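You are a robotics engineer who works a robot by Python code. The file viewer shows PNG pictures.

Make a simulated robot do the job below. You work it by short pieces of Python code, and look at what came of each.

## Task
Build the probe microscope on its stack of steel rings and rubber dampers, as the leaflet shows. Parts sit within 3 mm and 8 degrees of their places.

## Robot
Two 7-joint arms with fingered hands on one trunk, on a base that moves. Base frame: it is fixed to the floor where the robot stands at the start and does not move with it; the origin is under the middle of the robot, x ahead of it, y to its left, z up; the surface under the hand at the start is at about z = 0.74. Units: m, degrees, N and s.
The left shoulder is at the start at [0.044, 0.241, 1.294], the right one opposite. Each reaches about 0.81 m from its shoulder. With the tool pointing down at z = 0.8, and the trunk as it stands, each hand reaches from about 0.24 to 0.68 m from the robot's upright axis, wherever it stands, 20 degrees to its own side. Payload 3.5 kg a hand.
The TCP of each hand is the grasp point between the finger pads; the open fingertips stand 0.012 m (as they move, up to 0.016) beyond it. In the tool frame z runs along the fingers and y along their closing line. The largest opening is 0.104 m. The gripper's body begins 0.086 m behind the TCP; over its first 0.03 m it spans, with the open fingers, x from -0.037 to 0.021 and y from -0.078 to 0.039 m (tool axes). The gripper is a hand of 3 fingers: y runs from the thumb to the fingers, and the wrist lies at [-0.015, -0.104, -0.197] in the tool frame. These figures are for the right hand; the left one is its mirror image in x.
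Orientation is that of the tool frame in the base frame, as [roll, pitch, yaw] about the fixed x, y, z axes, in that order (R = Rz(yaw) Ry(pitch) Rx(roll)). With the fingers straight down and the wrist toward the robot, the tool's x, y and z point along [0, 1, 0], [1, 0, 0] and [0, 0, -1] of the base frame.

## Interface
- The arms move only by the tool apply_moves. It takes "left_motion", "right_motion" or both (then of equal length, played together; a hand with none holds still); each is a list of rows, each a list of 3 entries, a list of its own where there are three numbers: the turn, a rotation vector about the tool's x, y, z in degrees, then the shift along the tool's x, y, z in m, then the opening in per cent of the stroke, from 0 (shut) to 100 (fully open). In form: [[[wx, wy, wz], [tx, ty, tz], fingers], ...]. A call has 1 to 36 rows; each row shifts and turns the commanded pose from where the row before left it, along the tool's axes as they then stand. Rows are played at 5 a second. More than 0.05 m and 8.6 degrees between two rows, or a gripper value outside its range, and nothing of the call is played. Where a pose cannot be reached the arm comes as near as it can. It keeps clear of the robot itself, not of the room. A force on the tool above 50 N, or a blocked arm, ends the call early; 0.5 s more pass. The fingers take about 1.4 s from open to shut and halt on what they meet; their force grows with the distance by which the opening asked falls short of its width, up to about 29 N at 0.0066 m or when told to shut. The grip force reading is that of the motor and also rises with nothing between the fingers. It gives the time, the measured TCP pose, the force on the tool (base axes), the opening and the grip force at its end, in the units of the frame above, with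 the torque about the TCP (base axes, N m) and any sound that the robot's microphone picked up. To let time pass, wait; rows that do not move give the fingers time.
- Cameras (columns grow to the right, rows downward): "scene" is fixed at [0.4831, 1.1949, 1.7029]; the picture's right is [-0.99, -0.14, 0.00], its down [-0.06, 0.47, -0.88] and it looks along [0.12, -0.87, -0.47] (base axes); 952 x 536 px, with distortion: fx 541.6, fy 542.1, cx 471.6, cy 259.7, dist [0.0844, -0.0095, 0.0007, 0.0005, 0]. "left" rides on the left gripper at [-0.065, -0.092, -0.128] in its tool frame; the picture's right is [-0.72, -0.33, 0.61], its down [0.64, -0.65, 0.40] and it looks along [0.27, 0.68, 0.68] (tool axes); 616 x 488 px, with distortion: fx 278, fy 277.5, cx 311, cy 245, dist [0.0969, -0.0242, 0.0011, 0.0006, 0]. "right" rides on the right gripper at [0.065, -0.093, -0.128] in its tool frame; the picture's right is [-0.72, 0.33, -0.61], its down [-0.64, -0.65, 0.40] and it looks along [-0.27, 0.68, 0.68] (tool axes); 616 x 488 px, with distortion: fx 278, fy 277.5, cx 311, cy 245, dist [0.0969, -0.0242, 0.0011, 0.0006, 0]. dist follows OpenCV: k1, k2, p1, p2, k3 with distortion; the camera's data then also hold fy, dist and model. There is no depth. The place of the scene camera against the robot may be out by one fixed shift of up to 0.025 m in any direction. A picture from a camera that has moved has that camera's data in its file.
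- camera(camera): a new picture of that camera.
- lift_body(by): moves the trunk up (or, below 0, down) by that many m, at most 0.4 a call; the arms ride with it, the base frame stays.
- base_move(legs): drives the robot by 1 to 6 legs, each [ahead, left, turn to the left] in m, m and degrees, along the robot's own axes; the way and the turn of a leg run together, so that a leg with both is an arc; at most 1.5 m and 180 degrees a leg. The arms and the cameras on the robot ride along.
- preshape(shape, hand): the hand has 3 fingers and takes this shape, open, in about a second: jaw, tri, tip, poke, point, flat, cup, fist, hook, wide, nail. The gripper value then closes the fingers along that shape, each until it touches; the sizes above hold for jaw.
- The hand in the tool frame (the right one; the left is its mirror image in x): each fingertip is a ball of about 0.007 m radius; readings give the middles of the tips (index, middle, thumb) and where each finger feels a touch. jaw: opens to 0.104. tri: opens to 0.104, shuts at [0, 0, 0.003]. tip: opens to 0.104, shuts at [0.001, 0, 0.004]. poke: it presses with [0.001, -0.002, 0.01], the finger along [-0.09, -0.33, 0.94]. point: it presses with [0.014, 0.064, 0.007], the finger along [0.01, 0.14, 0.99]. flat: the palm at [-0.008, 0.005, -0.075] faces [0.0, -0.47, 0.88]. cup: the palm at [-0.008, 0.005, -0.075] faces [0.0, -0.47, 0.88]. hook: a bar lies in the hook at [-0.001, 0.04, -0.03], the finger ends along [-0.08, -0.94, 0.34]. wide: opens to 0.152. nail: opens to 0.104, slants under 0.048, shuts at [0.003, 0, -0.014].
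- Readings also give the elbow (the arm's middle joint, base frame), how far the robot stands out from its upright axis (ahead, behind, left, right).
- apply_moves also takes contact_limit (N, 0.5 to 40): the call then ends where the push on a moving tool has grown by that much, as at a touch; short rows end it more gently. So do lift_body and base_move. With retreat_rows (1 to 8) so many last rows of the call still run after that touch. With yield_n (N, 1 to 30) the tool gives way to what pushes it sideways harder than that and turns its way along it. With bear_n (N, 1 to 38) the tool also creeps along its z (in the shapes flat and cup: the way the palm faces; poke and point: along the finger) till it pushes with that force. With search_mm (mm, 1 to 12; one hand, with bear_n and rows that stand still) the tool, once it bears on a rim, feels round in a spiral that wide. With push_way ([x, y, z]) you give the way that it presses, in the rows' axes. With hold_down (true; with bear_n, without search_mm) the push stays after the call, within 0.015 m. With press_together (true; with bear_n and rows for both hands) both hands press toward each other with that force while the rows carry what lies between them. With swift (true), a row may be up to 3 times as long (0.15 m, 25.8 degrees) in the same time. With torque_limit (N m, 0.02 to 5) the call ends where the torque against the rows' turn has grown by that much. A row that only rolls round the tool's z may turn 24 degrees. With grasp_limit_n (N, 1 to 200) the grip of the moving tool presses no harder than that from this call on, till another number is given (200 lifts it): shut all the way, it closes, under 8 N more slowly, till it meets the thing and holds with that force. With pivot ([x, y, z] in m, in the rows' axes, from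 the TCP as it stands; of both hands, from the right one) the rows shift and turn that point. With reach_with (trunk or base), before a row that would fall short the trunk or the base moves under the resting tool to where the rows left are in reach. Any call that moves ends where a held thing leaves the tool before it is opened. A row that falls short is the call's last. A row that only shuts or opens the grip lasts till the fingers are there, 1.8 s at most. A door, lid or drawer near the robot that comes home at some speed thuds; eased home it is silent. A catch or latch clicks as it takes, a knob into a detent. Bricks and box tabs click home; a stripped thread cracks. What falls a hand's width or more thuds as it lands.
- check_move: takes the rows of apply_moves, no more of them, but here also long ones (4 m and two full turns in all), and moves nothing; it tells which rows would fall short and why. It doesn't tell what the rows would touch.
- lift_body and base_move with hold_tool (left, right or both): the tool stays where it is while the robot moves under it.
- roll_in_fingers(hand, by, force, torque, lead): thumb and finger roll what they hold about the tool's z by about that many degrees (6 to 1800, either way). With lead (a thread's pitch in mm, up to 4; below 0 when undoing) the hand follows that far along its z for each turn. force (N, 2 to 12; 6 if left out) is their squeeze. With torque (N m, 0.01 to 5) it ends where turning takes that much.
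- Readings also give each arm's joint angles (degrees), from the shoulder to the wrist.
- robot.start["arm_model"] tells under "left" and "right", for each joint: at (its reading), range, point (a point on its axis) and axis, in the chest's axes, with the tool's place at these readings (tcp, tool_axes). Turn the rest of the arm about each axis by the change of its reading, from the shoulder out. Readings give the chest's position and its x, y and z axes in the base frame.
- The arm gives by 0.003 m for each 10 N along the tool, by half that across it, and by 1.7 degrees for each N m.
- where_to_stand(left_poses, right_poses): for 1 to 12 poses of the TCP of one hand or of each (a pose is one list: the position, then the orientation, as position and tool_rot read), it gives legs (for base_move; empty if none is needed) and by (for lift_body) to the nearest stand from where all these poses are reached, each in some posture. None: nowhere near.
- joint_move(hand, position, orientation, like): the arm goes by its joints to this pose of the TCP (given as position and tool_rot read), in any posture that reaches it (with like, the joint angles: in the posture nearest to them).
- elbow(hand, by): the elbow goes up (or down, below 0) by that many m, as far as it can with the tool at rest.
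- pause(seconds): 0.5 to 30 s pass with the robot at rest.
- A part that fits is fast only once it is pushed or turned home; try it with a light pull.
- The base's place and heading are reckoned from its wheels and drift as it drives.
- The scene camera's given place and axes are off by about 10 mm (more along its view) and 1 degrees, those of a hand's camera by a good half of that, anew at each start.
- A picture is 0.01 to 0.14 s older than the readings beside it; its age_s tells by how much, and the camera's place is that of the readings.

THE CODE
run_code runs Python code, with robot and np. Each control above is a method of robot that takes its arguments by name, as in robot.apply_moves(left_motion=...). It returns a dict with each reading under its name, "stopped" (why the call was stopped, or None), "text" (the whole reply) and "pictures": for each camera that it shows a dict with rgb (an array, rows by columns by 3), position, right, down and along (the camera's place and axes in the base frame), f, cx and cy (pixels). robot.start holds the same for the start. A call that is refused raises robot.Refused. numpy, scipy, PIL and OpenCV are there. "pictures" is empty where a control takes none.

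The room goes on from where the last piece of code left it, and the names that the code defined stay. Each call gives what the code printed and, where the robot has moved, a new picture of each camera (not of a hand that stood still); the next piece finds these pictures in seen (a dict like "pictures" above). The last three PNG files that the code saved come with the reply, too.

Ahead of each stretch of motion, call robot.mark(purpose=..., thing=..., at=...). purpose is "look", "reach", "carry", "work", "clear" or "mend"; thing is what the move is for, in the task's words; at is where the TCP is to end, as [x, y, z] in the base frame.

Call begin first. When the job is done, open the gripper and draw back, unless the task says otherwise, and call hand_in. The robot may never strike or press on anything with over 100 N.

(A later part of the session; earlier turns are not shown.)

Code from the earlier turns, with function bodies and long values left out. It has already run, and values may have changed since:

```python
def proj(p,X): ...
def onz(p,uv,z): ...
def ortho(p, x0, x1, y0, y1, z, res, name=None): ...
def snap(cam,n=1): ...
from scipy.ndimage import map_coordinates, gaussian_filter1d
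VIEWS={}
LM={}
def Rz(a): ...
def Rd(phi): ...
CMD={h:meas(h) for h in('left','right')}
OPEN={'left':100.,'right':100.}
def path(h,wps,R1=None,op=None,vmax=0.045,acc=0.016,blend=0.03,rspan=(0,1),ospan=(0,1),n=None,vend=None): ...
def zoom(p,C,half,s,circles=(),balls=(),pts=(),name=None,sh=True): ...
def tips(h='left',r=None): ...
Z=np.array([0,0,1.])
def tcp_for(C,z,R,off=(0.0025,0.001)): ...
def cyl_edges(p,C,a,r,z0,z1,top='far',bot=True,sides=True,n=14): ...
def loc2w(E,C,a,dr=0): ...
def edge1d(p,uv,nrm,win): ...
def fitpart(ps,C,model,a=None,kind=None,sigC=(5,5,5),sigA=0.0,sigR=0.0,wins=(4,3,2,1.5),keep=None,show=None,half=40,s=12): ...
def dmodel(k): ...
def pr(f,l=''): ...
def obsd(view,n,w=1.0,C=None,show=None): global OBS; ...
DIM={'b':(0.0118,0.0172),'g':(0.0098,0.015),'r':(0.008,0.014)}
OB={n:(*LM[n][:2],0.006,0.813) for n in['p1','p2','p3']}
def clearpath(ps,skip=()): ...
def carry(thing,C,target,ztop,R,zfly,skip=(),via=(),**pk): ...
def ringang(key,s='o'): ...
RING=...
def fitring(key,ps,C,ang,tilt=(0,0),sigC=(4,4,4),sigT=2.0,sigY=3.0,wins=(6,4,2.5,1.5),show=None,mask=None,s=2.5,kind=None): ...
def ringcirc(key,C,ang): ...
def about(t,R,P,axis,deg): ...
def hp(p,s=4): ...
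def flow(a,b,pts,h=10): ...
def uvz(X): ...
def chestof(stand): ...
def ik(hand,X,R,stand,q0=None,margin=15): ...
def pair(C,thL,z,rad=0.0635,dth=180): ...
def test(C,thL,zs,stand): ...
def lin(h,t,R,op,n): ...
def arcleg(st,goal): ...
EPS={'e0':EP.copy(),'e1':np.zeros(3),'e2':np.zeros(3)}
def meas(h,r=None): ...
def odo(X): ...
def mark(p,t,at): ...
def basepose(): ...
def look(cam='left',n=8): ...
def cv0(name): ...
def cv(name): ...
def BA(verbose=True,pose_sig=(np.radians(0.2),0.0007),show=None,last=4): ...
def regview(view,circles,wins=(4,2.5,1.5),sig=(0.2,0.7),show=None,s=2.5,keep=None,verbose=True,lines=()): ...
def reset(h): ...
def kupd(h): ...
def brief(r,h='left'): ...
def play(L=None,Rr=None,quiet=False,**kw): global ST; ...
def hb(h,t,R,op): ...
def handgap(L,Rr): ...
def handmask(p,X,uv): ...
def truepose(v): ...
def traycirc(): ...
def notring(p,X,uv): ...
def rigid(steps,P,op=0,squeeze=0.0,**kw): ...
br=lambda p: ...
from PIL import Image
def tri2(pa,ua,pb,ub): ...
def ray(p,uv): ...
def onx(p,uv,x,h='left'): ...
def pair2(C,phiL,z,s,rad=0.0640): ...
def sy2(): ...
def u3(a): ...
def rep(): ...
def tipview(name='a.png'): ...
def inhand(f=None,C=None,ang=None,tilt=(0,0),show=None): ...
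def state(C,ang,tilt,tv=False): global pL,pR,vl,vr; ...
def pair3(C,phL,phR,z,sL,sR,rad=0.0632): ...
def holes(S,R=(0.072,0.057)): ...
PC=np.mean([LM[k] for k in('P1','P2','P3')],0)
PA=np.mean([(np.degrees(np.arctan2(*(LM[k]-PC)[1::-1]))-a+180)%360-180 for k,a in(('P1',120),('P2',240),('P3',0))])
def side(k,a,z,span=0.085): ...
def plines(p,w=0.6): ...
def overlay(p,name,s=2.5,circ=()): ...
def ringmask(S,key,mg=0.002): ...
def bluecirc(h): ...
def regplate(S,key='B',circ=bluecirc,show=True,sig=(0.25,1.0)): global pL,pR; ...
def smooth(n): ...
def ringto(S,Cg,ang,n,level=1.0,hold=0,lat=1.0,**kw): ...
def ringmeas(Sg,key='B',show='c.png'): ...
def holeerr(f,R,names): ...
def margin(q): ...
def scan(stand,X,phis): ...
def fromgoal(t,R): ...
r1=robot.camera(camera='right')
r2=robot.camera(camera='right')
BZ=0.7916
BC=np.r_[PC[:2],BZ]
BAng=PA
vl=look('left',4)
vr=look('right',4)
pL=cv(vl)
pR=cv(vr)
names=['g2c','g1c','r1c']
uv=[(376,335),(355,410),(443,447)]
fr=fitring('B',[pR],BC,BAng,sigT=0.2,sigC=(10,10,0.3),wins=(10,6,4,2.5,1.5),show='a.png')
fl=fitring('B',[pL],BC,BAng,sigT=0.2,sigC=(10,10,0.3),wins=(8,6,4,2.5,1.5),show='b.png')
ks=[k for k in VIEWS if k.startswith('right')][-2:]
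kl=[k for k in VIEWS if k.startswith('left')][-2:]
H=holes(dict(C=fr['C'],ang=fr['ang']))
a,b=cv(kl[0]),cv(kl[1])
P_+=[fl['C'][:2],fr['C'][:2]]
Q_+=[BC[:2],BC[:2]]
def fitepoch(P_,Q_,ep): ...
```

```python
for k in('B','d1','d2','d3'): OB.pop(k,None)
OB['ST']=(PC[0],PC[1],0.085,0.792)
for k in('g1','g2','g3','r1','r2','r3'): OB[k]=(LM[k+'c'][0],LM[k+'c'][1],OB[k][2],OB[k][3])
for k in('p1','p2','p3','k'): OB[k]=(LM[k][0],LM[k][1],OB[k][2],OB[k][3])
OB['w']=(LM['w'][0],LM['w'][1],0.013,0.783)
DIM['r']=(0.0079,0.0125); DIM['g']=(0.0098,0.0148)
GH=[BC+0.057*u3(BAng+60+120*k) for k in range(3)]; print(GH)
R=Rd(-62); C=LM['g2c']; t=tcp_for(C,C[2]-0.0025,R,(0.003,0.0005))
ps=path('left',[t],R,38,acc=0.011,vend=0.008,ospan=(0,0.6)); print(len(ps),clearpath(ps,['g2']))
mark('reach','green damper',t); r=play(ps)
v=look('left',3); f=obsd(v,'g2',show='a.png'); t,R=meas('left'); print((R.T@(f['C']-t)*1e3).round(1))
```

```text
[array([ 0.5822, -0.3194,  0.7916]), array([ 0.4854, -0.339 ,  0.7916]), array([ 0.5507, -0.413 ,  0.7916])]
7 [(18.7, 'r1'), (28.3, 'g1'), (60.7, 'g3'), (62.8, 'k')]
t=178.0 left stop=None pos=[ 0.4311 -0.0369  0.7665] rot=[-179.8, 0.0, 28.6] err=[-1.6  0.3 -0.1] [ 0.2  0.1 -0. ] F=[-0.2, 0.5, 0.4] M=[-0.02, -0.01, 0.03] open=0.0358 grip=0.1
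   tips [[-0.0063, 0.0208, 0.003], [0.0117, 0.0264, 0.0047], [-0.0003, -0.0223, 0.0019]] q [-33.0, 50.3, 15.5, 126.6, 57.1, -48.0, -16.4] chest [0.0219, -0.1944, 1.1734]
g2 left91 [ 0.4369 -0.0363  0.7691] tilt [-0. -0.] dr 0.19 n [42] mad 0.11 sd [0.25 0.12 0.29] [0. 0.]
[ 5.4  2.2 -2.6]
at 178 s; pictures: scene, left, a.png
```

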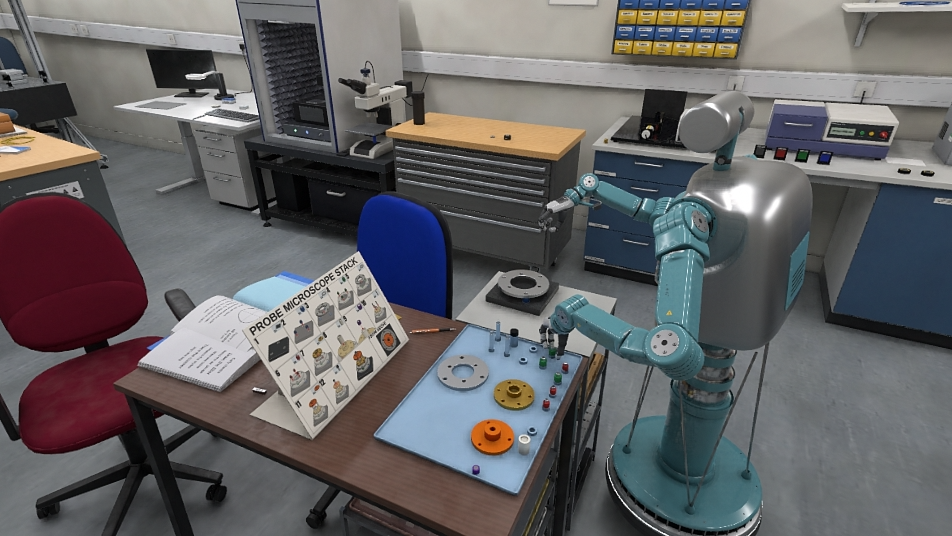

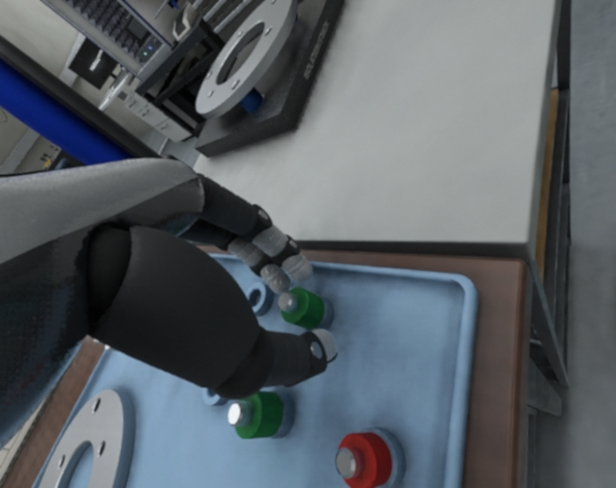

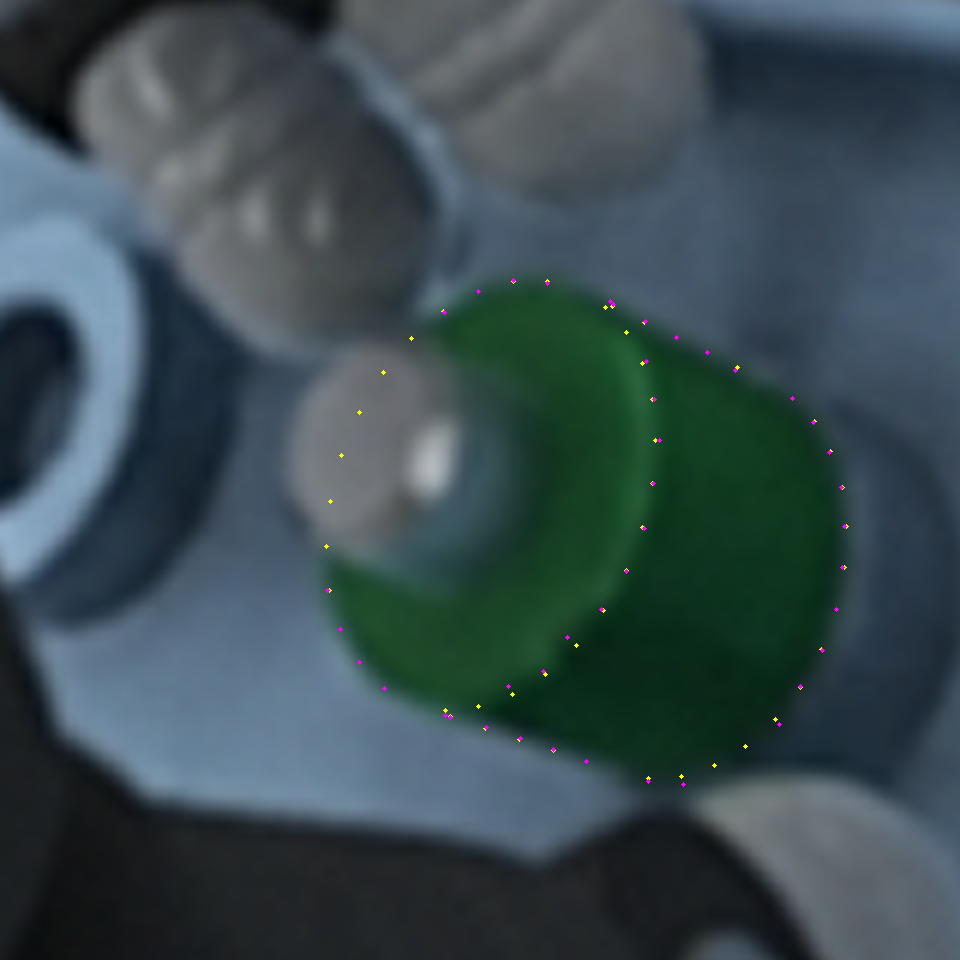

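```python
def closeon(C,off=(0.003,0.0005),k=0.7,force=12,opn=None):
    t,R=meas('left'); e=R.T@(C-t); d=R@np.array([e[0]-off[0],e[1]-off[1],0])*k; p,Q=CMD['left']
    rowsq=[(p+d,Q,opn if opn is not None else OPEN['left'])] if np.linalg.norm(d)>0.0007 else []
    return play(rowsq+[(p+(d if rowsq else 0),Q,0)],grasp_limit_n=force)
r=closeon(f['C']); OB.pop('g2')
t,R=meas('left'); Cn=t+R@[0.003,0.0005,(R.T@(f['C']-t))[2]]
h=0.015
Cg=carry('green damper',Cn,GH[2],BZ+h+0.012,Rd(-62),0.86,skip=['ST'])
def stackcirc(key,C,ang,skip=()):
    return ringcirc(key,C,ang)
def both2(circ,n=3,show=False,keep=handmask,**kw):
    global vl,vr,pL,pR
    vl=look('left',n); vr=look('right',n)
    pL=regview(vl,circ,keep=keep,show='a.png' if show else None,**kw); pR=regview(vr,circ,keep=keep,show='b.png' if show else None,**kw)
    return pL,pR
both2(ringcirc('B',BC,BAng),show=True)
f=fitpart([pL,pR],Cg,dmodel('g'),kind='g',sigA=4,sigC=(3,3,1),show='c.png'); pr(f); print((f['C']-GH[2])*1e3)
```

```text
t=179.9 left stop=None pos=[ 0.4339 -0.0374  0.768 ] rot=[-179.8, 0.0, 28.6] err=[ 0.  -0.2  1.4] [ 0.1  0.  -0. ] F=[-0.5, -0.7, 0.3] M=[-0.01, -0.02, 0.0] open=0.0121 grip=8.6
   tips [[-0.0066, 0.0117, 0.0043], [0.0111, 0.0125, 0.0038], [-0.0002, -0.0167, 0.002]] q [-32.7, 50.5, 15.5, 126.3, 57.4, -48.0, -16.5] chest [0.0218, -0.1944, 1.1734]
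   > left_touch: [[-0.0028, 0.0079, 0.0047], [0.0079, 0.0074, 0.0044], [0.0011, -0.0105, 0.0032]]
16 rows, clearance [(31.1, 'g1'), (35.7, 'r1'), (68.1, 'k'), (73.3, 'g3')]
t=183.6 left stop=None pos=[ 0.5478 -0.4149  0.8176] rot=[179.7, 0.1, 28.7] err=[-0.1 -1.   1. ] [-0.3 -0.1  0.1] F=[0.2, -0.2, 0.6] M=[-0.04, 0.0, 0.01] open=0.0123 grip=11.9
   tips [[-0.0066, 0.0117, 0.0043], [0.0123, 0.0117, 0.003], [0.0006, -0.0139, 0.0028]] q [52.0, 13.1, -40.0, 76.8, 33.2, -67.0, 4.3] chest [0.0208, -0.1955, 1.1743]
   > left_touch: [[-0.0039, 0.007, 0.0047], [0.0094, 0.0084, 0.0026], [0.0007, -0.0089, 0.0029]]
reg left92 [-0.21  0.16  0.24] [ 0.1 -0.1  0.3] n [34, 37, 10, 0, 13, 0, 0, 6] mad 0.44
reg right93 [-0.25  0.09  0.21] [0.2 0.9 0.2] n [72, 57, 7, 12, 13, 12, 12, 11] mad 0.24
 [ 0.5515 -0.414   0.8188] tilt [-4.3 -0.1] dr -0.0 n [21, 33] mad 0.19 sd [0.11 0.09 0.12] [0.5 0.7]
[ 0.7947 -1.0266 27.2368]
at 184 s; pictures: scene, left, a.png, b.png, c.png
```

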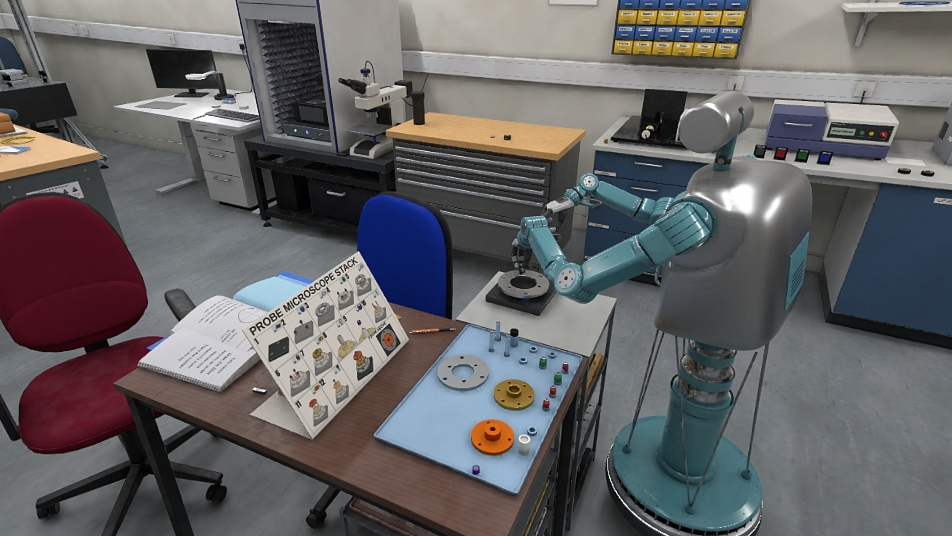

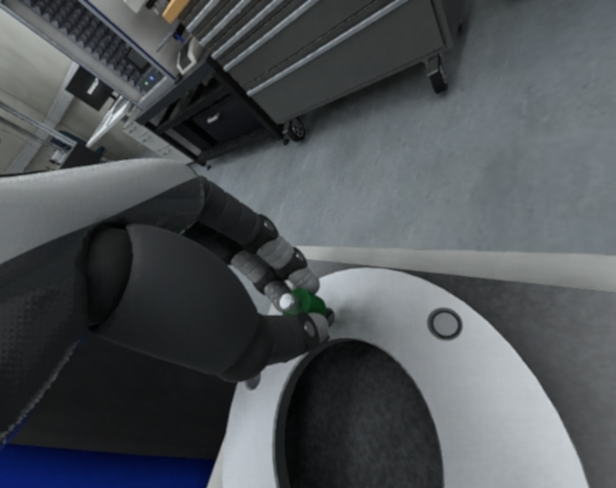

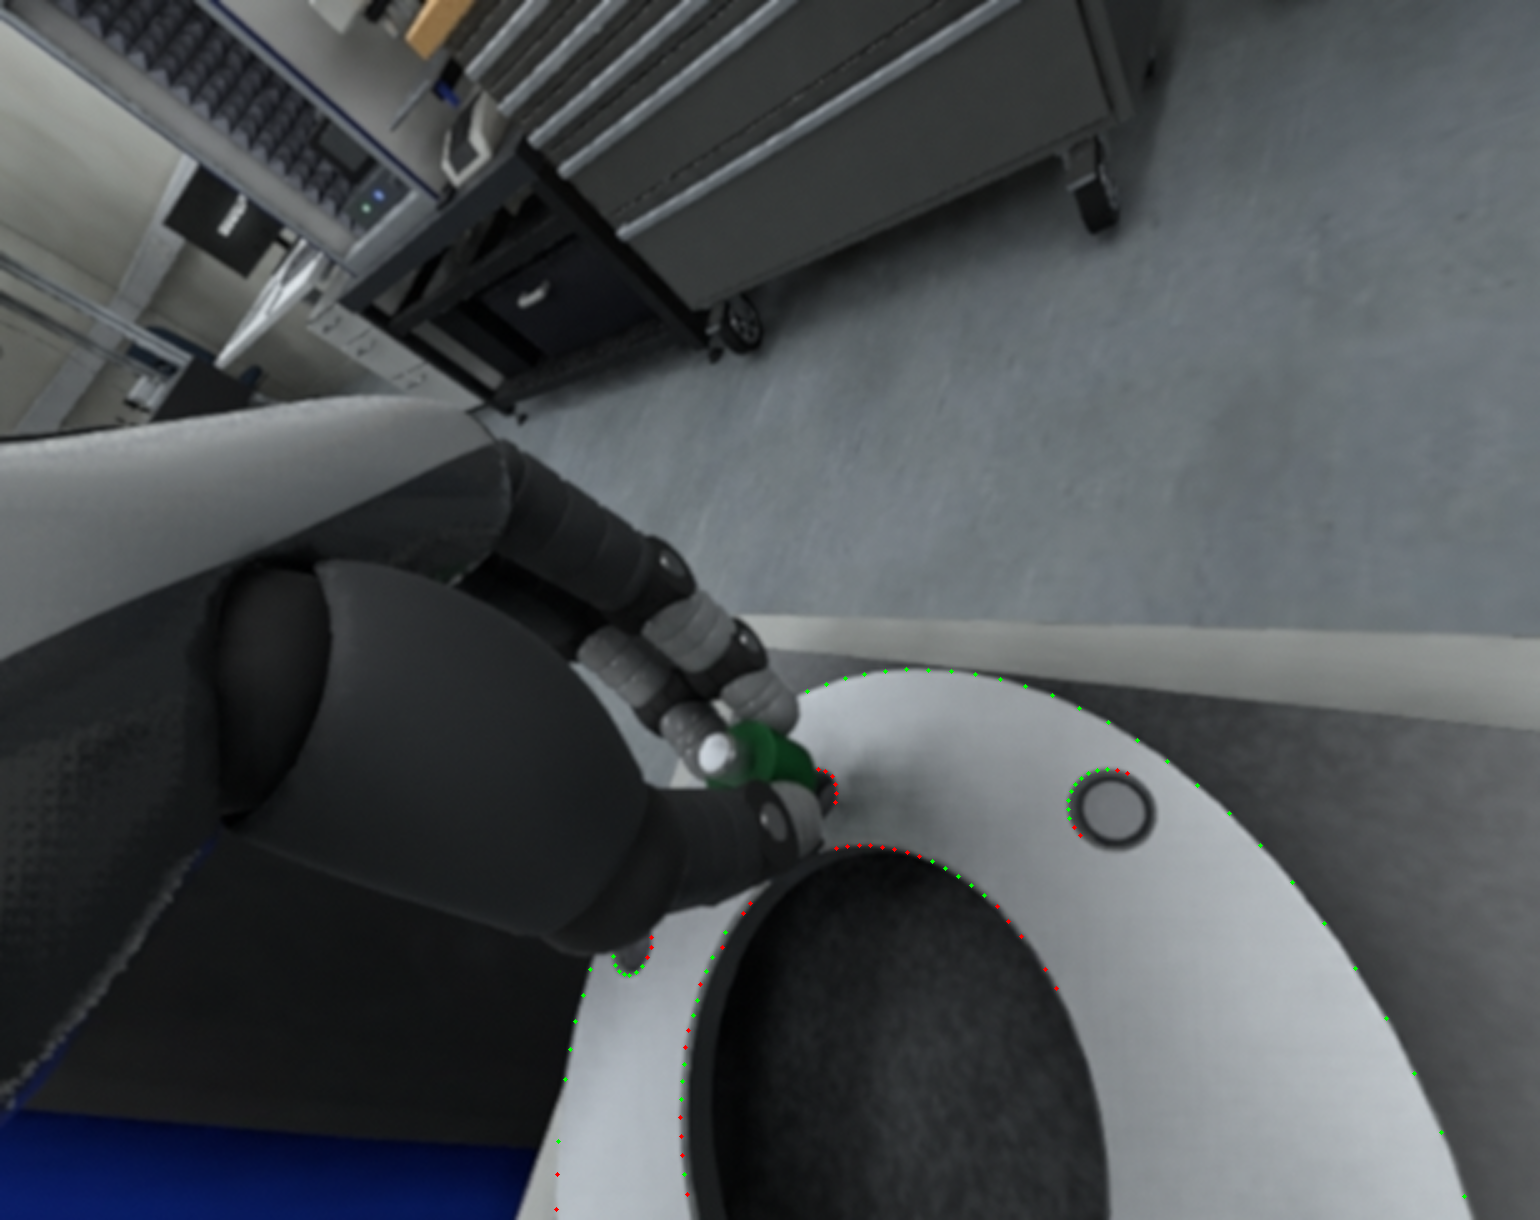

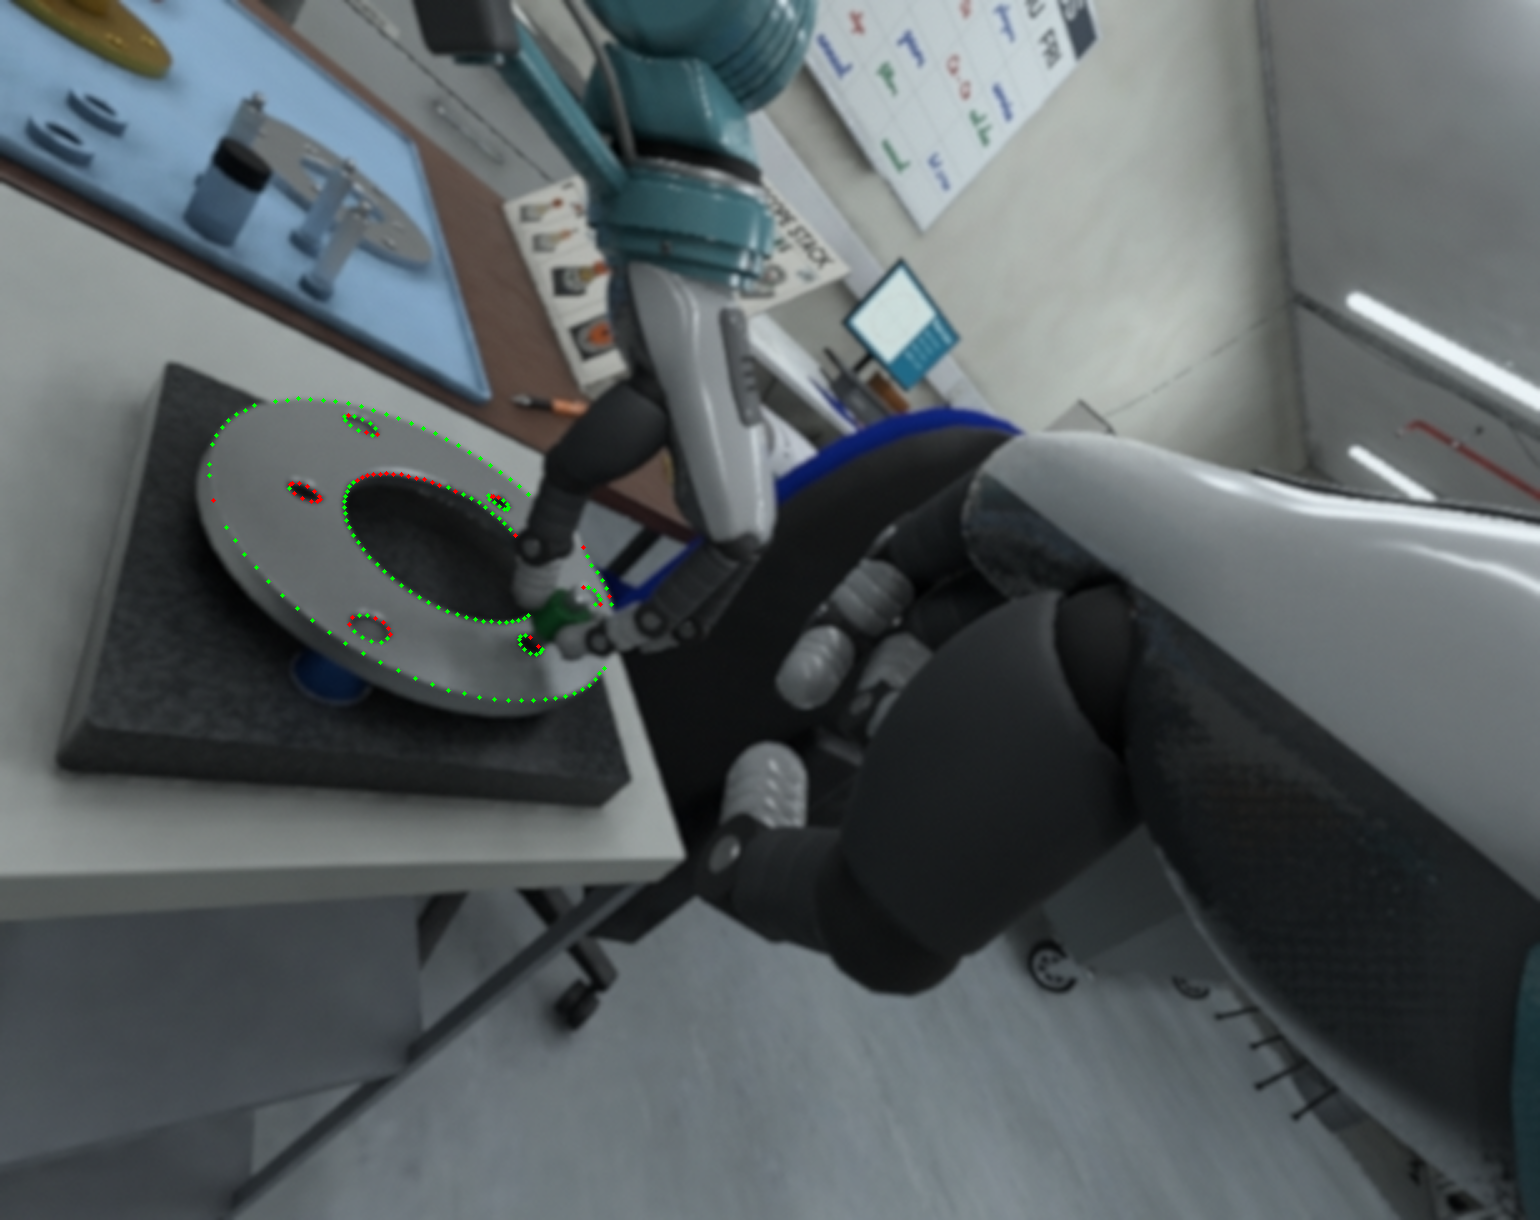

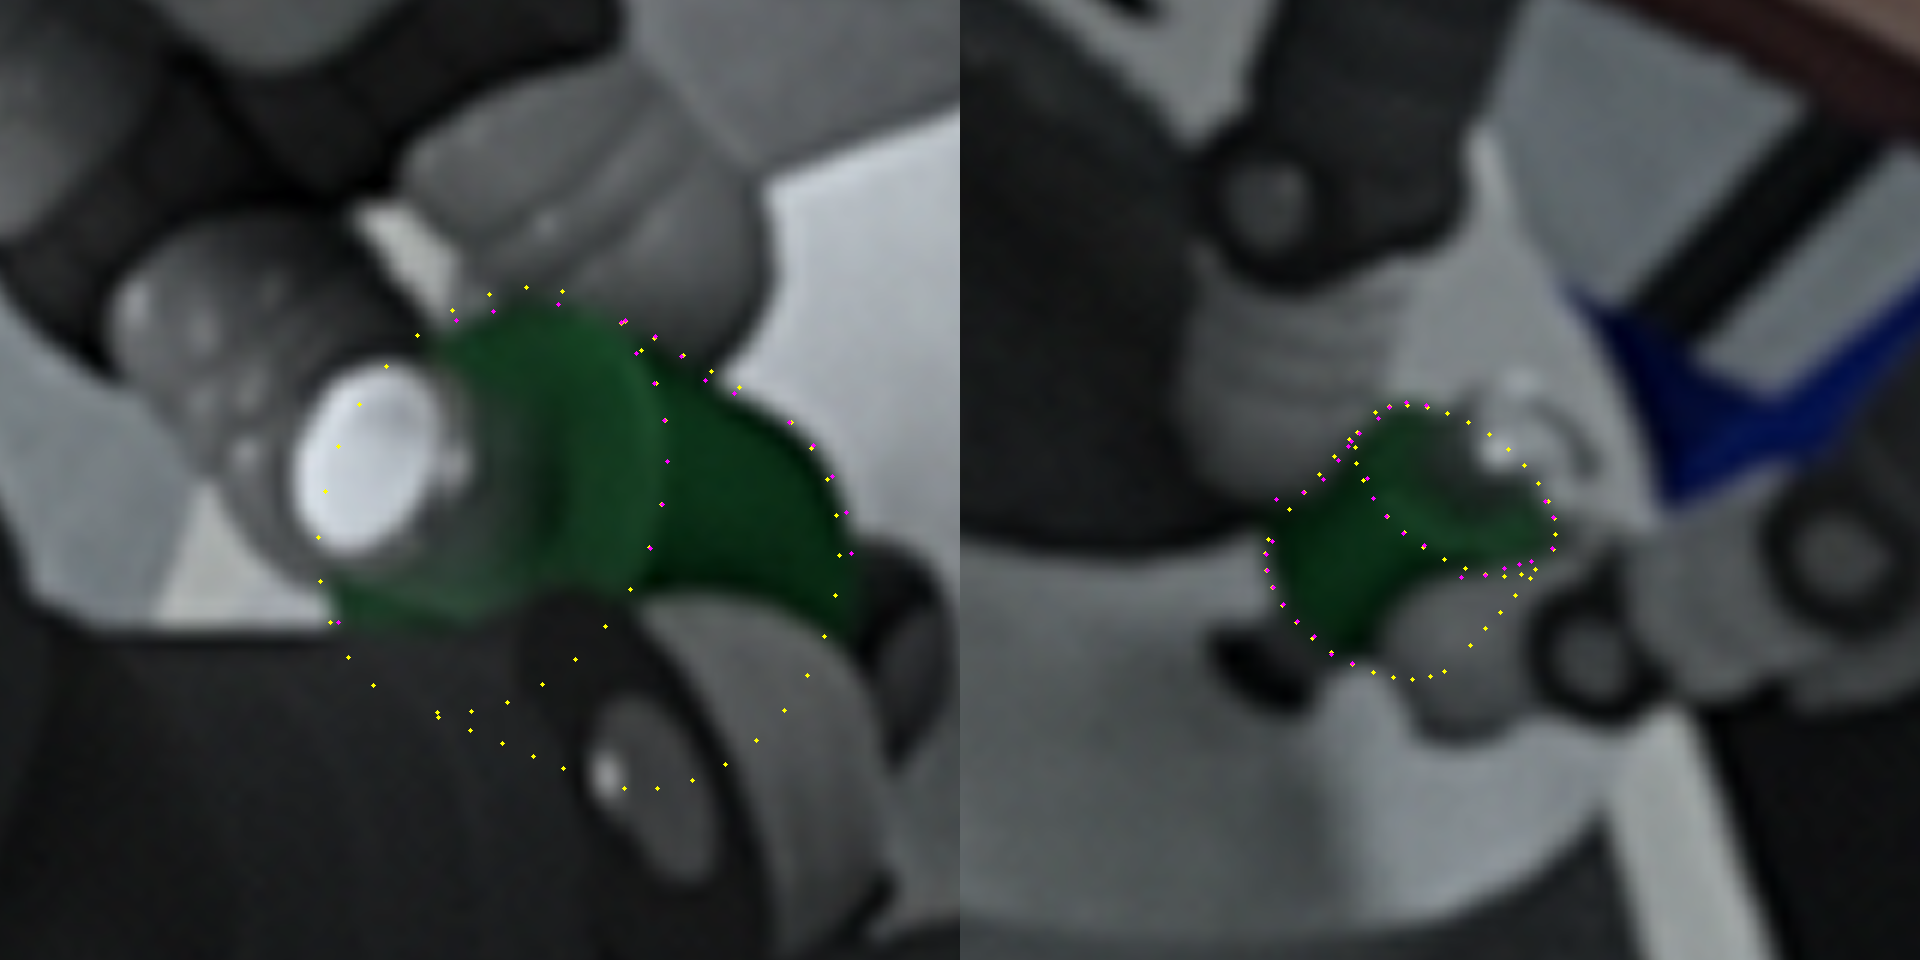

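```python
p91=cv('left91'); p89=cv('left89')
for p,n in((p91,'g1'),(p91,'g2'),(p89,'g2'),(p91,'r1'),(p89,'r1')):
    s=n
    for hh in((0.0138,0.0144,0.015,0.0156,0.0162) if n[0]=='g' else (0.011,0.0118,0.0125,0.0132,0.014)):
        rr=DIM[n[0]][0]
        g=fitpart([p],LM[n+'c'],lambda p,C,a:cyl_edges(p,C,a,rr,-hh,0,top='all'),kind=n[0],sigC=(5,5,0.3),sigR=0.4); s+=f" | {hh*1e3:.1f}: {g['mad']:.2f} dr{g['dr']*1e3:.2f}"
    print(s)
a=zoom(p91,LM['g1c']-0.005*Z,45,10); b=zoom(p91,LM['r1c']-0.005*Z,45,10); Image.fromarray(np.hstack([a,b])).save('a.png')
def nofinger(p,X,uv,ci,co):
    t,R=meas('left'); T=tips('left'); ok=np.ones(len(X),bool)
    for c in T: ok&=np.linalg.norm(X-c,axis=1)>0.0088
    return ok
for hh in(0.014,0.015,0.016):
    g=fitpart([pL,pR],f['C'],lambda p,C,a:cyl_edges(p,C,a,0.0099,-hh,0,top='all'),kind='g',sigA=4,sigC=(3,3,1),keep=nofinger,show='c.png' if hh==0.015 else None); pr(g,str(hh)); print('  tip',(g['C']-g['a']*(hh+0.005)-GH[2])*1e3)
```

```text
g1 | 13.8: 0.18 dr0.14 | 14.4: 0.19 dr0.15 | 15.0: 0.12 dr0.16 | 15.6: 0.19 dr0.14 | 16.2: 0.27 dr0.13
g2 | 13.8: 0.17 dr0.20 | 14.4: 0.12 dr0.20 | 15.0: 0.14 dr0.18 | 15.6: 0.19 dr0.15 | 16.2: 0.17 dr0.18
g2 | 13.8: 0.09 dr0.10 | 14.4: 0.14 dr0.07 | 15.0: 0.18 dr0.06 | 15.6: 0.16 dr0.07 | 16.2: 0.18 dr0.08
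r1 | 11.0: 0.10 dr0.09 | 11.8: 0.17 dr0.08 | 12.5: 0.08 dr0.06 | 13.2: 0.14 dr0.04 | 14.0: 0.15 dr0.07
r1 | 11.0: 0.13 dr-0.00 | 11.8: 0.10 dr-0.02 | 12.5: 0.14 dr-0.05 | 13.2: 0.19 dr-0.05 | 14.0: 0.15 dr-0.03
0.014 [ 0.5516 -0.4136  0.8183] tilt [-0.6 -1.7] dr 0.0 n [14, 19] mad 0.14 sd [0.13 0.17 0.16] [0.6 0.9]
  tip [ 1.0708 -0.0287  7.7116]
0.015 [ 0.5516 -0.4136  0.8186] tilt [-2.1 -0.9] dr -0.0 n [15, 20] mad 0.15 sd [0.14 0.15 0.16] [0.5 0.8]
  tip [ 1.5602 -0.2517  7.0044]
0.016 [ 0.5515 -0.4133  0.8187] tilt [-4.1  0.8] dr -0.0 n [16, 21] mad 0.22 sd [0.14 0.13 0.17] [0.5 0.8]
  tip [ 2.2641 -0.596   6.2065]
at 184 s; pictures: a.png, c.png
```

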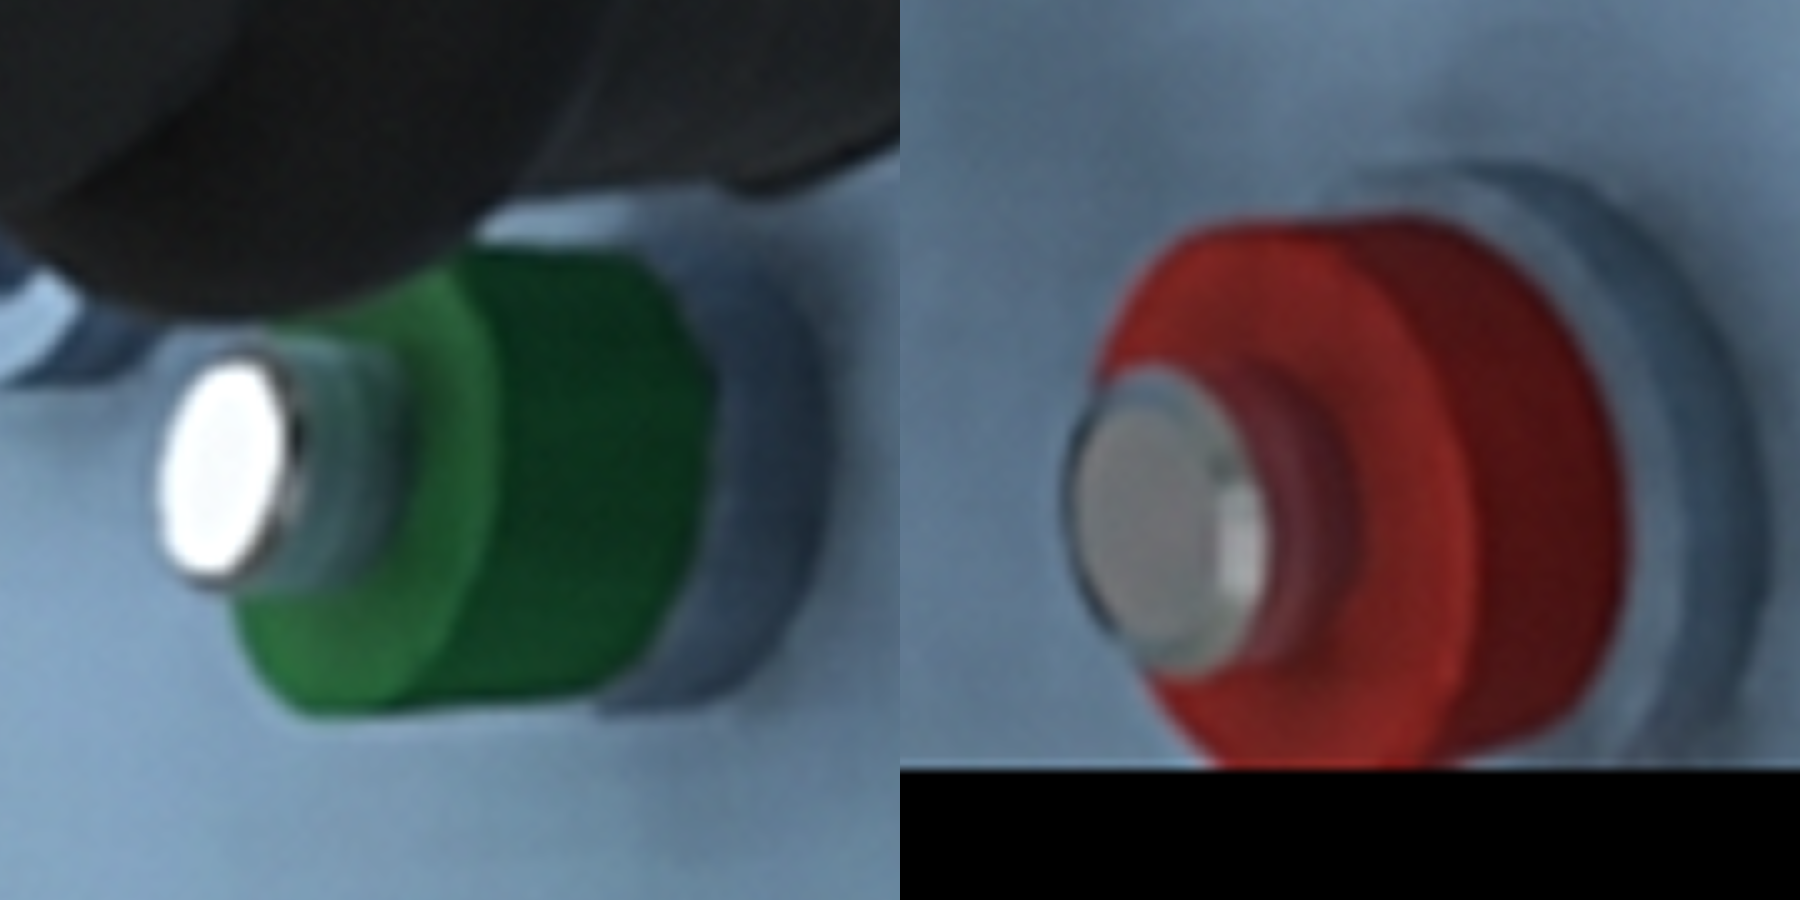

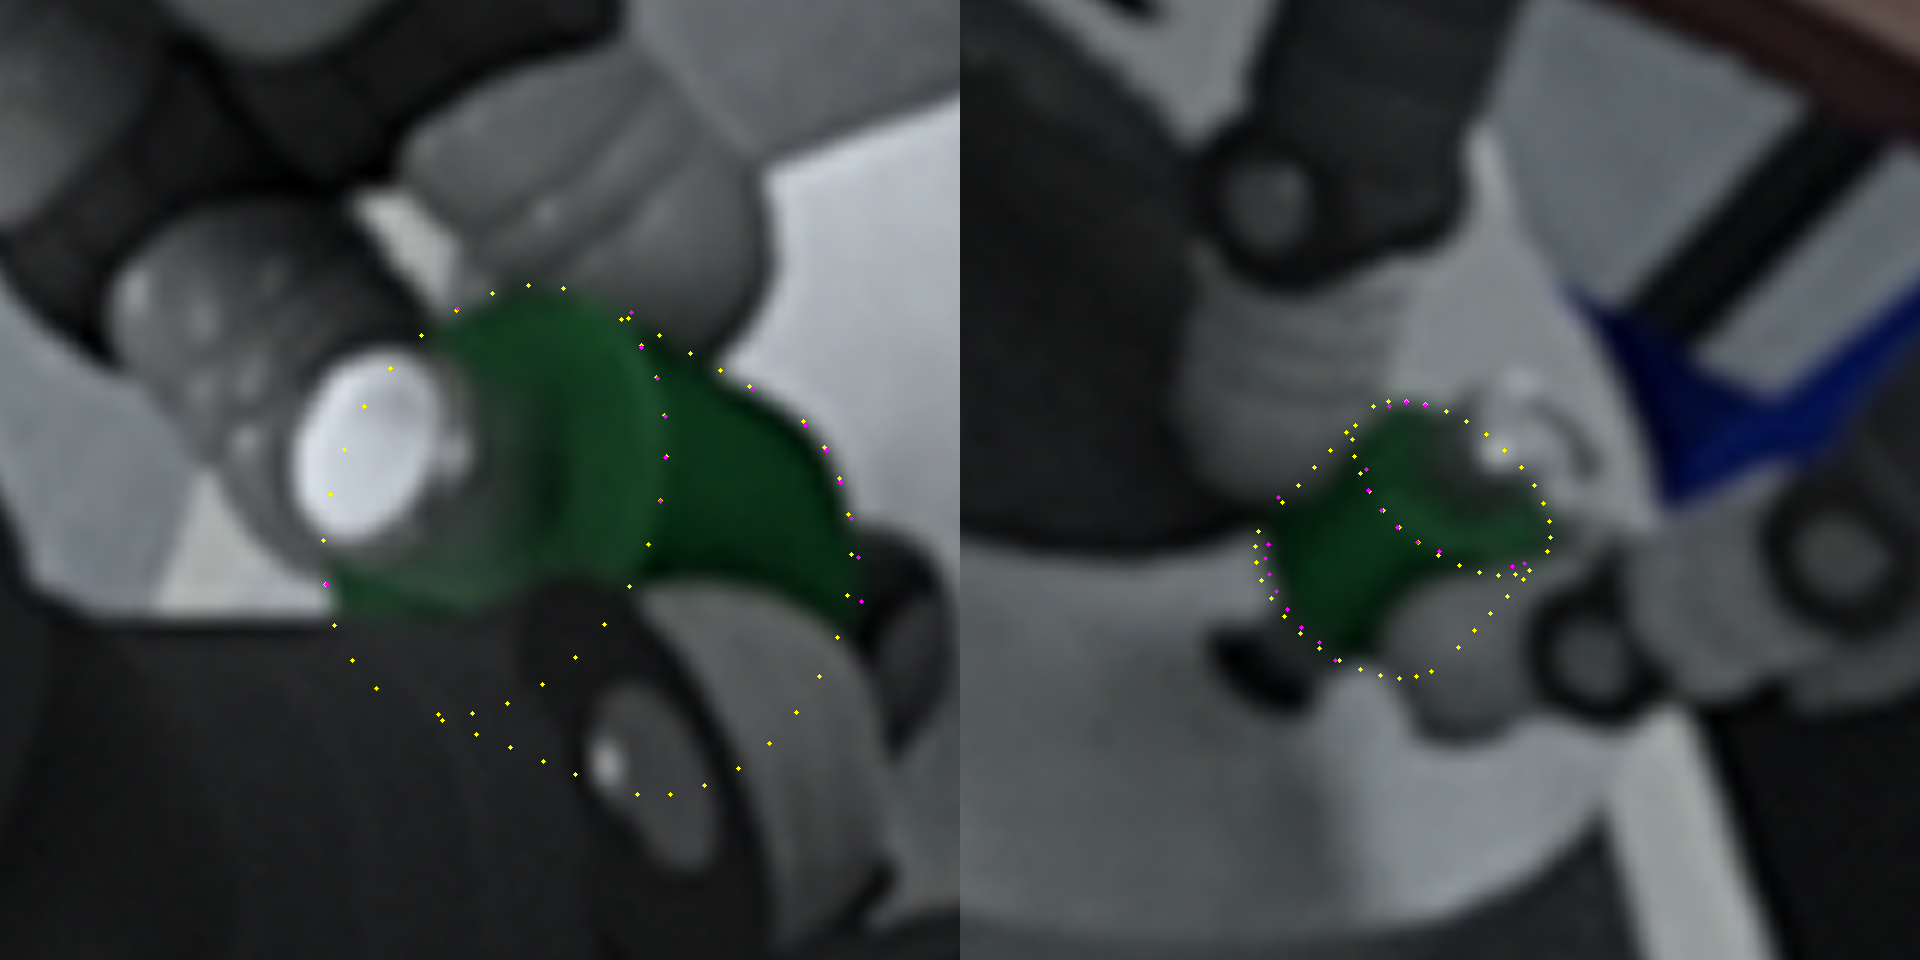

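```python
DIM['g']=(0.0099,0.0144); DIM['r']=(0.0079,0.012)
RT={'B':dict(ro=0.085,ri=0.0435,ho=0.0062,hi=0.0052,c=0.0006)}
def ringcirc2(key,C,ang,d=None,skip=(),tgt=None):
    G=RING[key]; d=d or RT[key]; c=d['c']; out=[(C-c*Z,d['ro'],0,0.5,(-75,75)),(C,d['ro']-c,0,0.7,(95,265))]
    hs=[(C,d['ri'],0,0.7,'c')] if G['ri'] else []
    hs+=[(C+G['Ro']*u3(ang+120*k),d['ho'],-1,0.7,f'o{k}') for k in range(3)]+[(C+G['Ri']*u3(ang+60+120*k),d['hi'],-1,1.0,f'i{k}') for k in range(3)]
    for X,r,s,w,n in hs:
        if n in skip: continue
        out+=[(X,r+c,s,w,(-75,75)),(X-c*Z,r,s,w,(95,265))]
    return out
def edgeres(p,circles,keep=handmask,win=2):
    out=[]
    for c in circles:
        C,r,sign,w,arc=c; az=np.arctan2(*(p['position']-C)[1::-1]); a=az+np.radians(np.linspace(arc[0],arc[1],30 if r>0.02 else 8))
        X,T,U=loc2w([(r,t,0,0) for t in a],np.array(C),Z); d=X-p['position']; fr_=(d@p['along'])/np.linalg.norm(d,axis=1)>0.5; X,T,U=X[fr_],T[fr_],U[fr_]
        if not len(X): out.append(np.nan); continue
        uv=proj(p,X); t=proj(p,X+T*1e-4)-uv; t/=np.linalg.norm(t,axis=1)[:,None]; nr=np.c_[-t[:,1],t[:,0]]; g=((proj(p,X+U*1e-3)-uv)*nr).sum(1); nr*=np.sign(g)[:,None]
        off,ok,ci,co=edge1d(p,uv,nr,win); dd=ci.mean(1)-co.mean(1); ok&=(sign*dd>12) if sign else (np.abs(ci-co).max(1)>10); ok&=keep(p,X,uv)
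        out.append(np.median(off[ok]/np.abs(g[ok])) if ok.sum()>2 else np.nan)
    return np.round(out,2)
for c in(0.0003,0.0006,0.0009):
    d=dict(RT['B'],c=c); cc=ringcirc2('B',BC,BAng,d)
    for v in(vl,vr):
        p=regview(v,cc,keep=handmask); print('   ',edgeres(p,cc))
```

```text
reg left92 [-0.21 -0.1  -0.03] [-0.4 -0.3 -0.1] n [21, 7, 15, 17, 5, 3, 0, 0, 0, 8, 0, 0, 0, 0, 0, 0] mad 0.3
    [-0.06  0.63  0.1  -0.09 -0.04  0.36   nan   nan   nan  0.31   nan   nan   nan   nan  1.17   nan]
reg right93 [-0.15  0.07  0.15] [0.2 0.5 0. ] n [34, 31, 29, 22, 2, 5, 6, 6, 6, 6, 6, 6, 6, 6, 6, 6] mad 0.23
    [-0.18  0.26  0.04 -0.54   nan  0.25 -0.52  0.05  0.19 -0.3  -0.14 -1.05 -0.84 -0.47 -0.03  0.11]
reg left92 [-0.2  -0.12 -0.04] [-0.3 -0.2  0.1] n [21, 7, 16, 17, 5, 3, 0, 0, 1, 8, 0, 0, 0, 0, 2, 0] mad 0.31
    [-0.04  0.53 -0.08 -0.1  -0.05  0.31   nan   nan   nan  0.32   nan   nan   nan   nan  1.06   nan]
reg right93 [-0.13  0.07  0.15] [ 0.1  0.6 -0.2] n [34, 30, 29, 22, 2, 5, 6, 6, 6, 6, 6, 6, 6, 6, 6, 6] mad 0.23
    [-0.16  0.25  0.04 -0.47   nan  0.35 -0.44  0.17  0.2  -0.33  0.03 -0.95 -0.84 -0.46 -0.03  0.12]
reg left92 [ 0.02 -0.01  0.39] [-0.8 -0.6  1.6] n [17, 7, 23, 17, 4, 3, 0, 0, 11, 4, 0, 0, 0, 0, 4, 0] mad 0.32
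    [-0.1   0.49 -0.12  0.11 -0.28  0.42   nan   nan  0.02   nan   nan   nan   nan   nan  0.21   nan]
reg right93 [-0.13  0.08  0.16] [ 0.1  0.8 -0.3] n [34, 30, 29, 22, 3, 5, 6, 6, 6, 6, 5, 6, 6, 6, 6, 6] mad 0.23
    [-0.16  0.19  0.03 -0.42   nan  0.5  -0.31  0.28  0.21 -0.3   0.25 -0.84 -0.83 -0.45 -0.05  0.14]
at 184 s; pictures: none, as the robot has not moved
```

```python
GAM=[1.0]
def edge1d(p,uv,nrm,win):
    im=p.setdefault('_f',p['rgb'].astype(np.float32)); s=np.arange(-win-3,win+3.01,0.2); Q=uv[:,None,:]+nrm[:,None,:]*s[None,:,None]
    v=np.stack([map_coordinates(im[...,c],[Q[...,1],Q[...,0]],order=1,mode='nearest') for c in range(3)],-1)
    g=GAM[0]; w=v
    if g!=1.0:
        ref=v.mean((1,2),keepdims=True)+5; w=ref/g*(np.maximum(v,0)/ref)**g
    m=np.linalg.norm(gaussian_filter1d(w,3,axis=1,order=1),axis=2)*5; mm=m*(np.abs(s)<=win)*np.exp(-0.5*(s/(1.2*win))**2)
    j=mm.argmax(1); i=np.arange(len(uv))
    for _ in range(3): j=np.clip(j+np.where(m[i,np.minimum(j+1,len(s)-1)]>m[i,j],1,np.where(m[i,j-1]>m[i,j],-1,0)),1,len(s)-2)
    y0,y1,y2=m[i,j-1],m[i,j],m[i,j+1]; off=s[j]+0.2*np.clip(0.5*(y0-y2)/np.minimum(y0-2*y1+y2,-1e-6),-1,1)
    ok=(y1>=y0)&(y1>=y2)&(y1>3)&(np.abs(off)<=win)&(uv[:,0]>3)&(uv[:,1]>3)&(uv[:,0]<im.shape[1]-4)&(uv[:,1]<im.shape[0]-4)
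    return off,ok,v[i,np.clip(j-9,0,len(s)-1)],v[i,np.clip(j+9,0,len(s)-1)]
for g_ in(1.0,1.6,2.2):
    GAM[0]=g_; print('gamma',g_)
    cc=ringcirc2('B',BC,BAng,dict(RT['B'],c=0.0006,ho=0.0065,hi=0.0055,ri=0.044))
    ps=[]
    for v in(vl,vr,'right90','left89'):
        p=regview(v,cc,keep=handmask if v in(vl,vr) else None); ps.append(p); print('   ',edgeres(p,cc,keep=handmask if v in(vl,vr) else lambda p,X,uv:np.ones(len(X),bool)))
    for hh in(0.0144,):
        g=fitpart(ps[:2],f['C'],lambda p,C,a:cyl_edges(p,C,a,0.0099,-hh,0,top='all'),kind='g',sigA=4,sigC=(3,3,1),keep=nofinger,sigR=0.2); pr(g,str(hh)); print('  tip',(g['C']-g['a']*(hh+0.005)-GH[2])*1e3)
```

```text
gamma 1.0
reg left92 [-0.    0.18  0.44] [-0.4 -0.7  1.2] n [19, 7, 20, 17, 4, 3, 0, 0, 11, 1, 0, 0, 0, 0, 4, 0] mad 0.35
    [-0.05  0.57 -0.21 -0.06 -0.5   0.24   nan   nan  0.02  0.85   nan   nan   nan   nan  0.06   nan]
reg right93 [-0.16  0.06  0.17] [ 0.1  0.8 -0.6] n [34, 30, 29, 22, 2, 5, 6, 6, 6, 6, 6, 6, 6, 6, 6, 5] mad 0.28
    [ 0.1   0.18 -0.27 -1.02   nan -0.06 -0.75 -0.17  0.19 -0.75 -0.02 -1.33 -0.9  -0.93 -0.14 -0.32]
reg right90 [-0.23  0.03  0.21] [ 0.1  1.1 -0.6] n [37, 40, 30, 34, 5, 6, 6, 6, 6, 6, 6, 6, 6, 6, 6, 6] mad 0.34
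    [ 0.13  0.35 -0.3  -1.45 -0.07 -0.99 -0.92 -0.42  0.01 -0.56  0.27 -1.47 -0.96 -0.84 -0.48 -1.55]
reg left89 [-0.01 -0.06  0.17] [ 0.2 -0.2 -0.1] n [37, 42, 23, 26, 6, 4, 2, 2, 5, 6, 6, 6, 5, 6, 6, 6] mad 0.18
    [-0.02  0.38 -0.45 -2.15 -0.05  0.68  0.24   nan  0.22 -0.92  0.1  -0.41  0.54 -1.82  1.35 -0.82]
0.0144 [ 0.5528 -0.4139  0.8176] tilt [-0.5 -1.7] dr 0.16 n [16, 18] mad 0.13 sd [0.19 0.12 0.18] [0.5 0.7]
  tip [ 2.2443 -0.3273  6.6159]
gamma 1.6
reg left92 [-0.09  0.03  0.36] [ 0.2 -0.   1.1] n [20, 6, 10, 20, 3, 3, 0, 0, 3, 10, 0, 0, 0, 0, 2, 0] mad 0.26
    [-0.04 -1.39  0.07  0.08  1.04 -0.16   nan   nan  0.41  0.18   nan   nan   nan   nan  1.02   nan]
reg right93 [-0.21  0.12  0.25] [ 0.4  0.8 -0.2] n [34, 31, 29, 22, 2, 5, 6, 6, 6, 6, 6, 6, 6, 6, 6, 6] mad 0.23
    [-0.09  0.23  0.01 -0.7    nan  0.15 -0.53 -0.1   0.12 -0.51  0.21 -0.63 -0.49 -0.56  0.17  0.4 ]
reg right90 [-0.3   0.07  0.3 ] [ 0.2  1.2 -0. ] n [37, 42, 30, 34, 5, 6, 6, 6, 6, 6, 6, 6, 6, 6, 6, 6] mad 0.26
    [-0.19  0.37 -0.04 -1.02 -0.21 -0.69 -0.56 -0.39 -0.03 -0.3   1.16 -1.2  -0.51 -0.41 -0.1  -0.78]
reg left89 [-0.04 -0.04  0.21] [ 0.4 -0.1 -0.3] n [37, 42, 23, 26, 6, 4, 2, 2, 6, 6, 6, 6, 5, 6, 6, 6] mad 0.19
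    [-0.39  0.34 -0.03 -1.03 -0.26  1.07  0.22   nan -0.13 -0.51  0.1   0.09  0.56 -1.4   1.08 -0.2 ]
0.0144 [ 0.551  -0.4131  0.8182] tilt [-0.3 -0.9] dr 0.03 n [13, 18] mad 0.12 sd [0.17 0.15 0.18] [0.5 0.7]
  tip [0.352  0.2063 7.1641]
gamma 2.2
reg left92 [-0.07 -0.02  0.36] [ 0.2 -0.   1.1] n [20, 2, 10, 20, 2, 3, 0, 0, 3, 10, 0, 0, 0, 0, 1, 0] mad 0.27
    [-0.03 -1.81 -0.05  0.07  0.65 -0.16   nan   nan  0.54  0.18   nan   nan   nan   nan   nan   nan]
reg right93 [-0.23  0.15  0.4 ] [0.6 0.5 0.1] n [34, 31, 29, 22, 2, 5, 6, 6, 6, 6, 6, 6, 6, 6, 6, 6] mad 0.22
    [-0.47  0.24  0.04 -0.22   nan  0.67 -0.23 -0.07 -0.07 -0.18  0.29  0.11 -0.23 -0.24  0.14  0.79]
reg right90 [-0.29  0.08  0.37] [0.1 0.8 0.2] n [37, 42, 30, 34, 5, 6, 6, 6, 6, 6, 5, 6, 6, 6, 6, 6] mad 0.26
    [-0.49  0.22  0.11 -0.64 -0.36 -0.4  -0.31 -0.27 -0.16  0.02  2.04 -0.9  -0.28 -0.02  0.04 -0.15]
reg left89 [-0.04 -0.05  0.26] [ 0.3 -0.3 -0.1] n [37, 42, 23, 26, 6, 4, 2, 1, 6, 6, 6, 6, 6, 6, 6, 6] mad 0.19
    [-0.93  0.17  0.11 -0.18 -0.34  1.09  0.08   nan -0.34 -0.29  0.05  0.47  0.42 -1.07  0.87  0.18]
0.0144 [ 0.5506 -0.4128  0.8186] tilt [ 0.7 -1.3] dr 0.14 n [13, 16] mad 0.11 sd [0.18 0.15 0.19] [0.5 0.8]
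  tip [-0.4267  0.6899  7.5795]
at 184 s; pictures: none, as the robot has not moved
```

```python
p=cv0(vl); p=dict(p); p['rgb']=snap('left',6)['rgb']
ims=[zoom(p,BC+0.072*u3(BAng+240),30,13,sh=False),zoom(p,GH[2],30,13,sh=False)]
ims2=[zoom(p,BC+0.044*u3(330),30,13,sh=False),zoom(p,BC+0.085*u3(250),30,13,sh=False)]
Image.fromarray(np.vstack([np.hstack(ims),np.hstack(ims2)])).save('a.png')
im=ortho(p,0.47,0.50+0.10,-0.45,-0.32,BZ,0.0001); Image.fromarray(im).save('b.png')
```

```text
at 184 s; pictures: a.png, b.png
```

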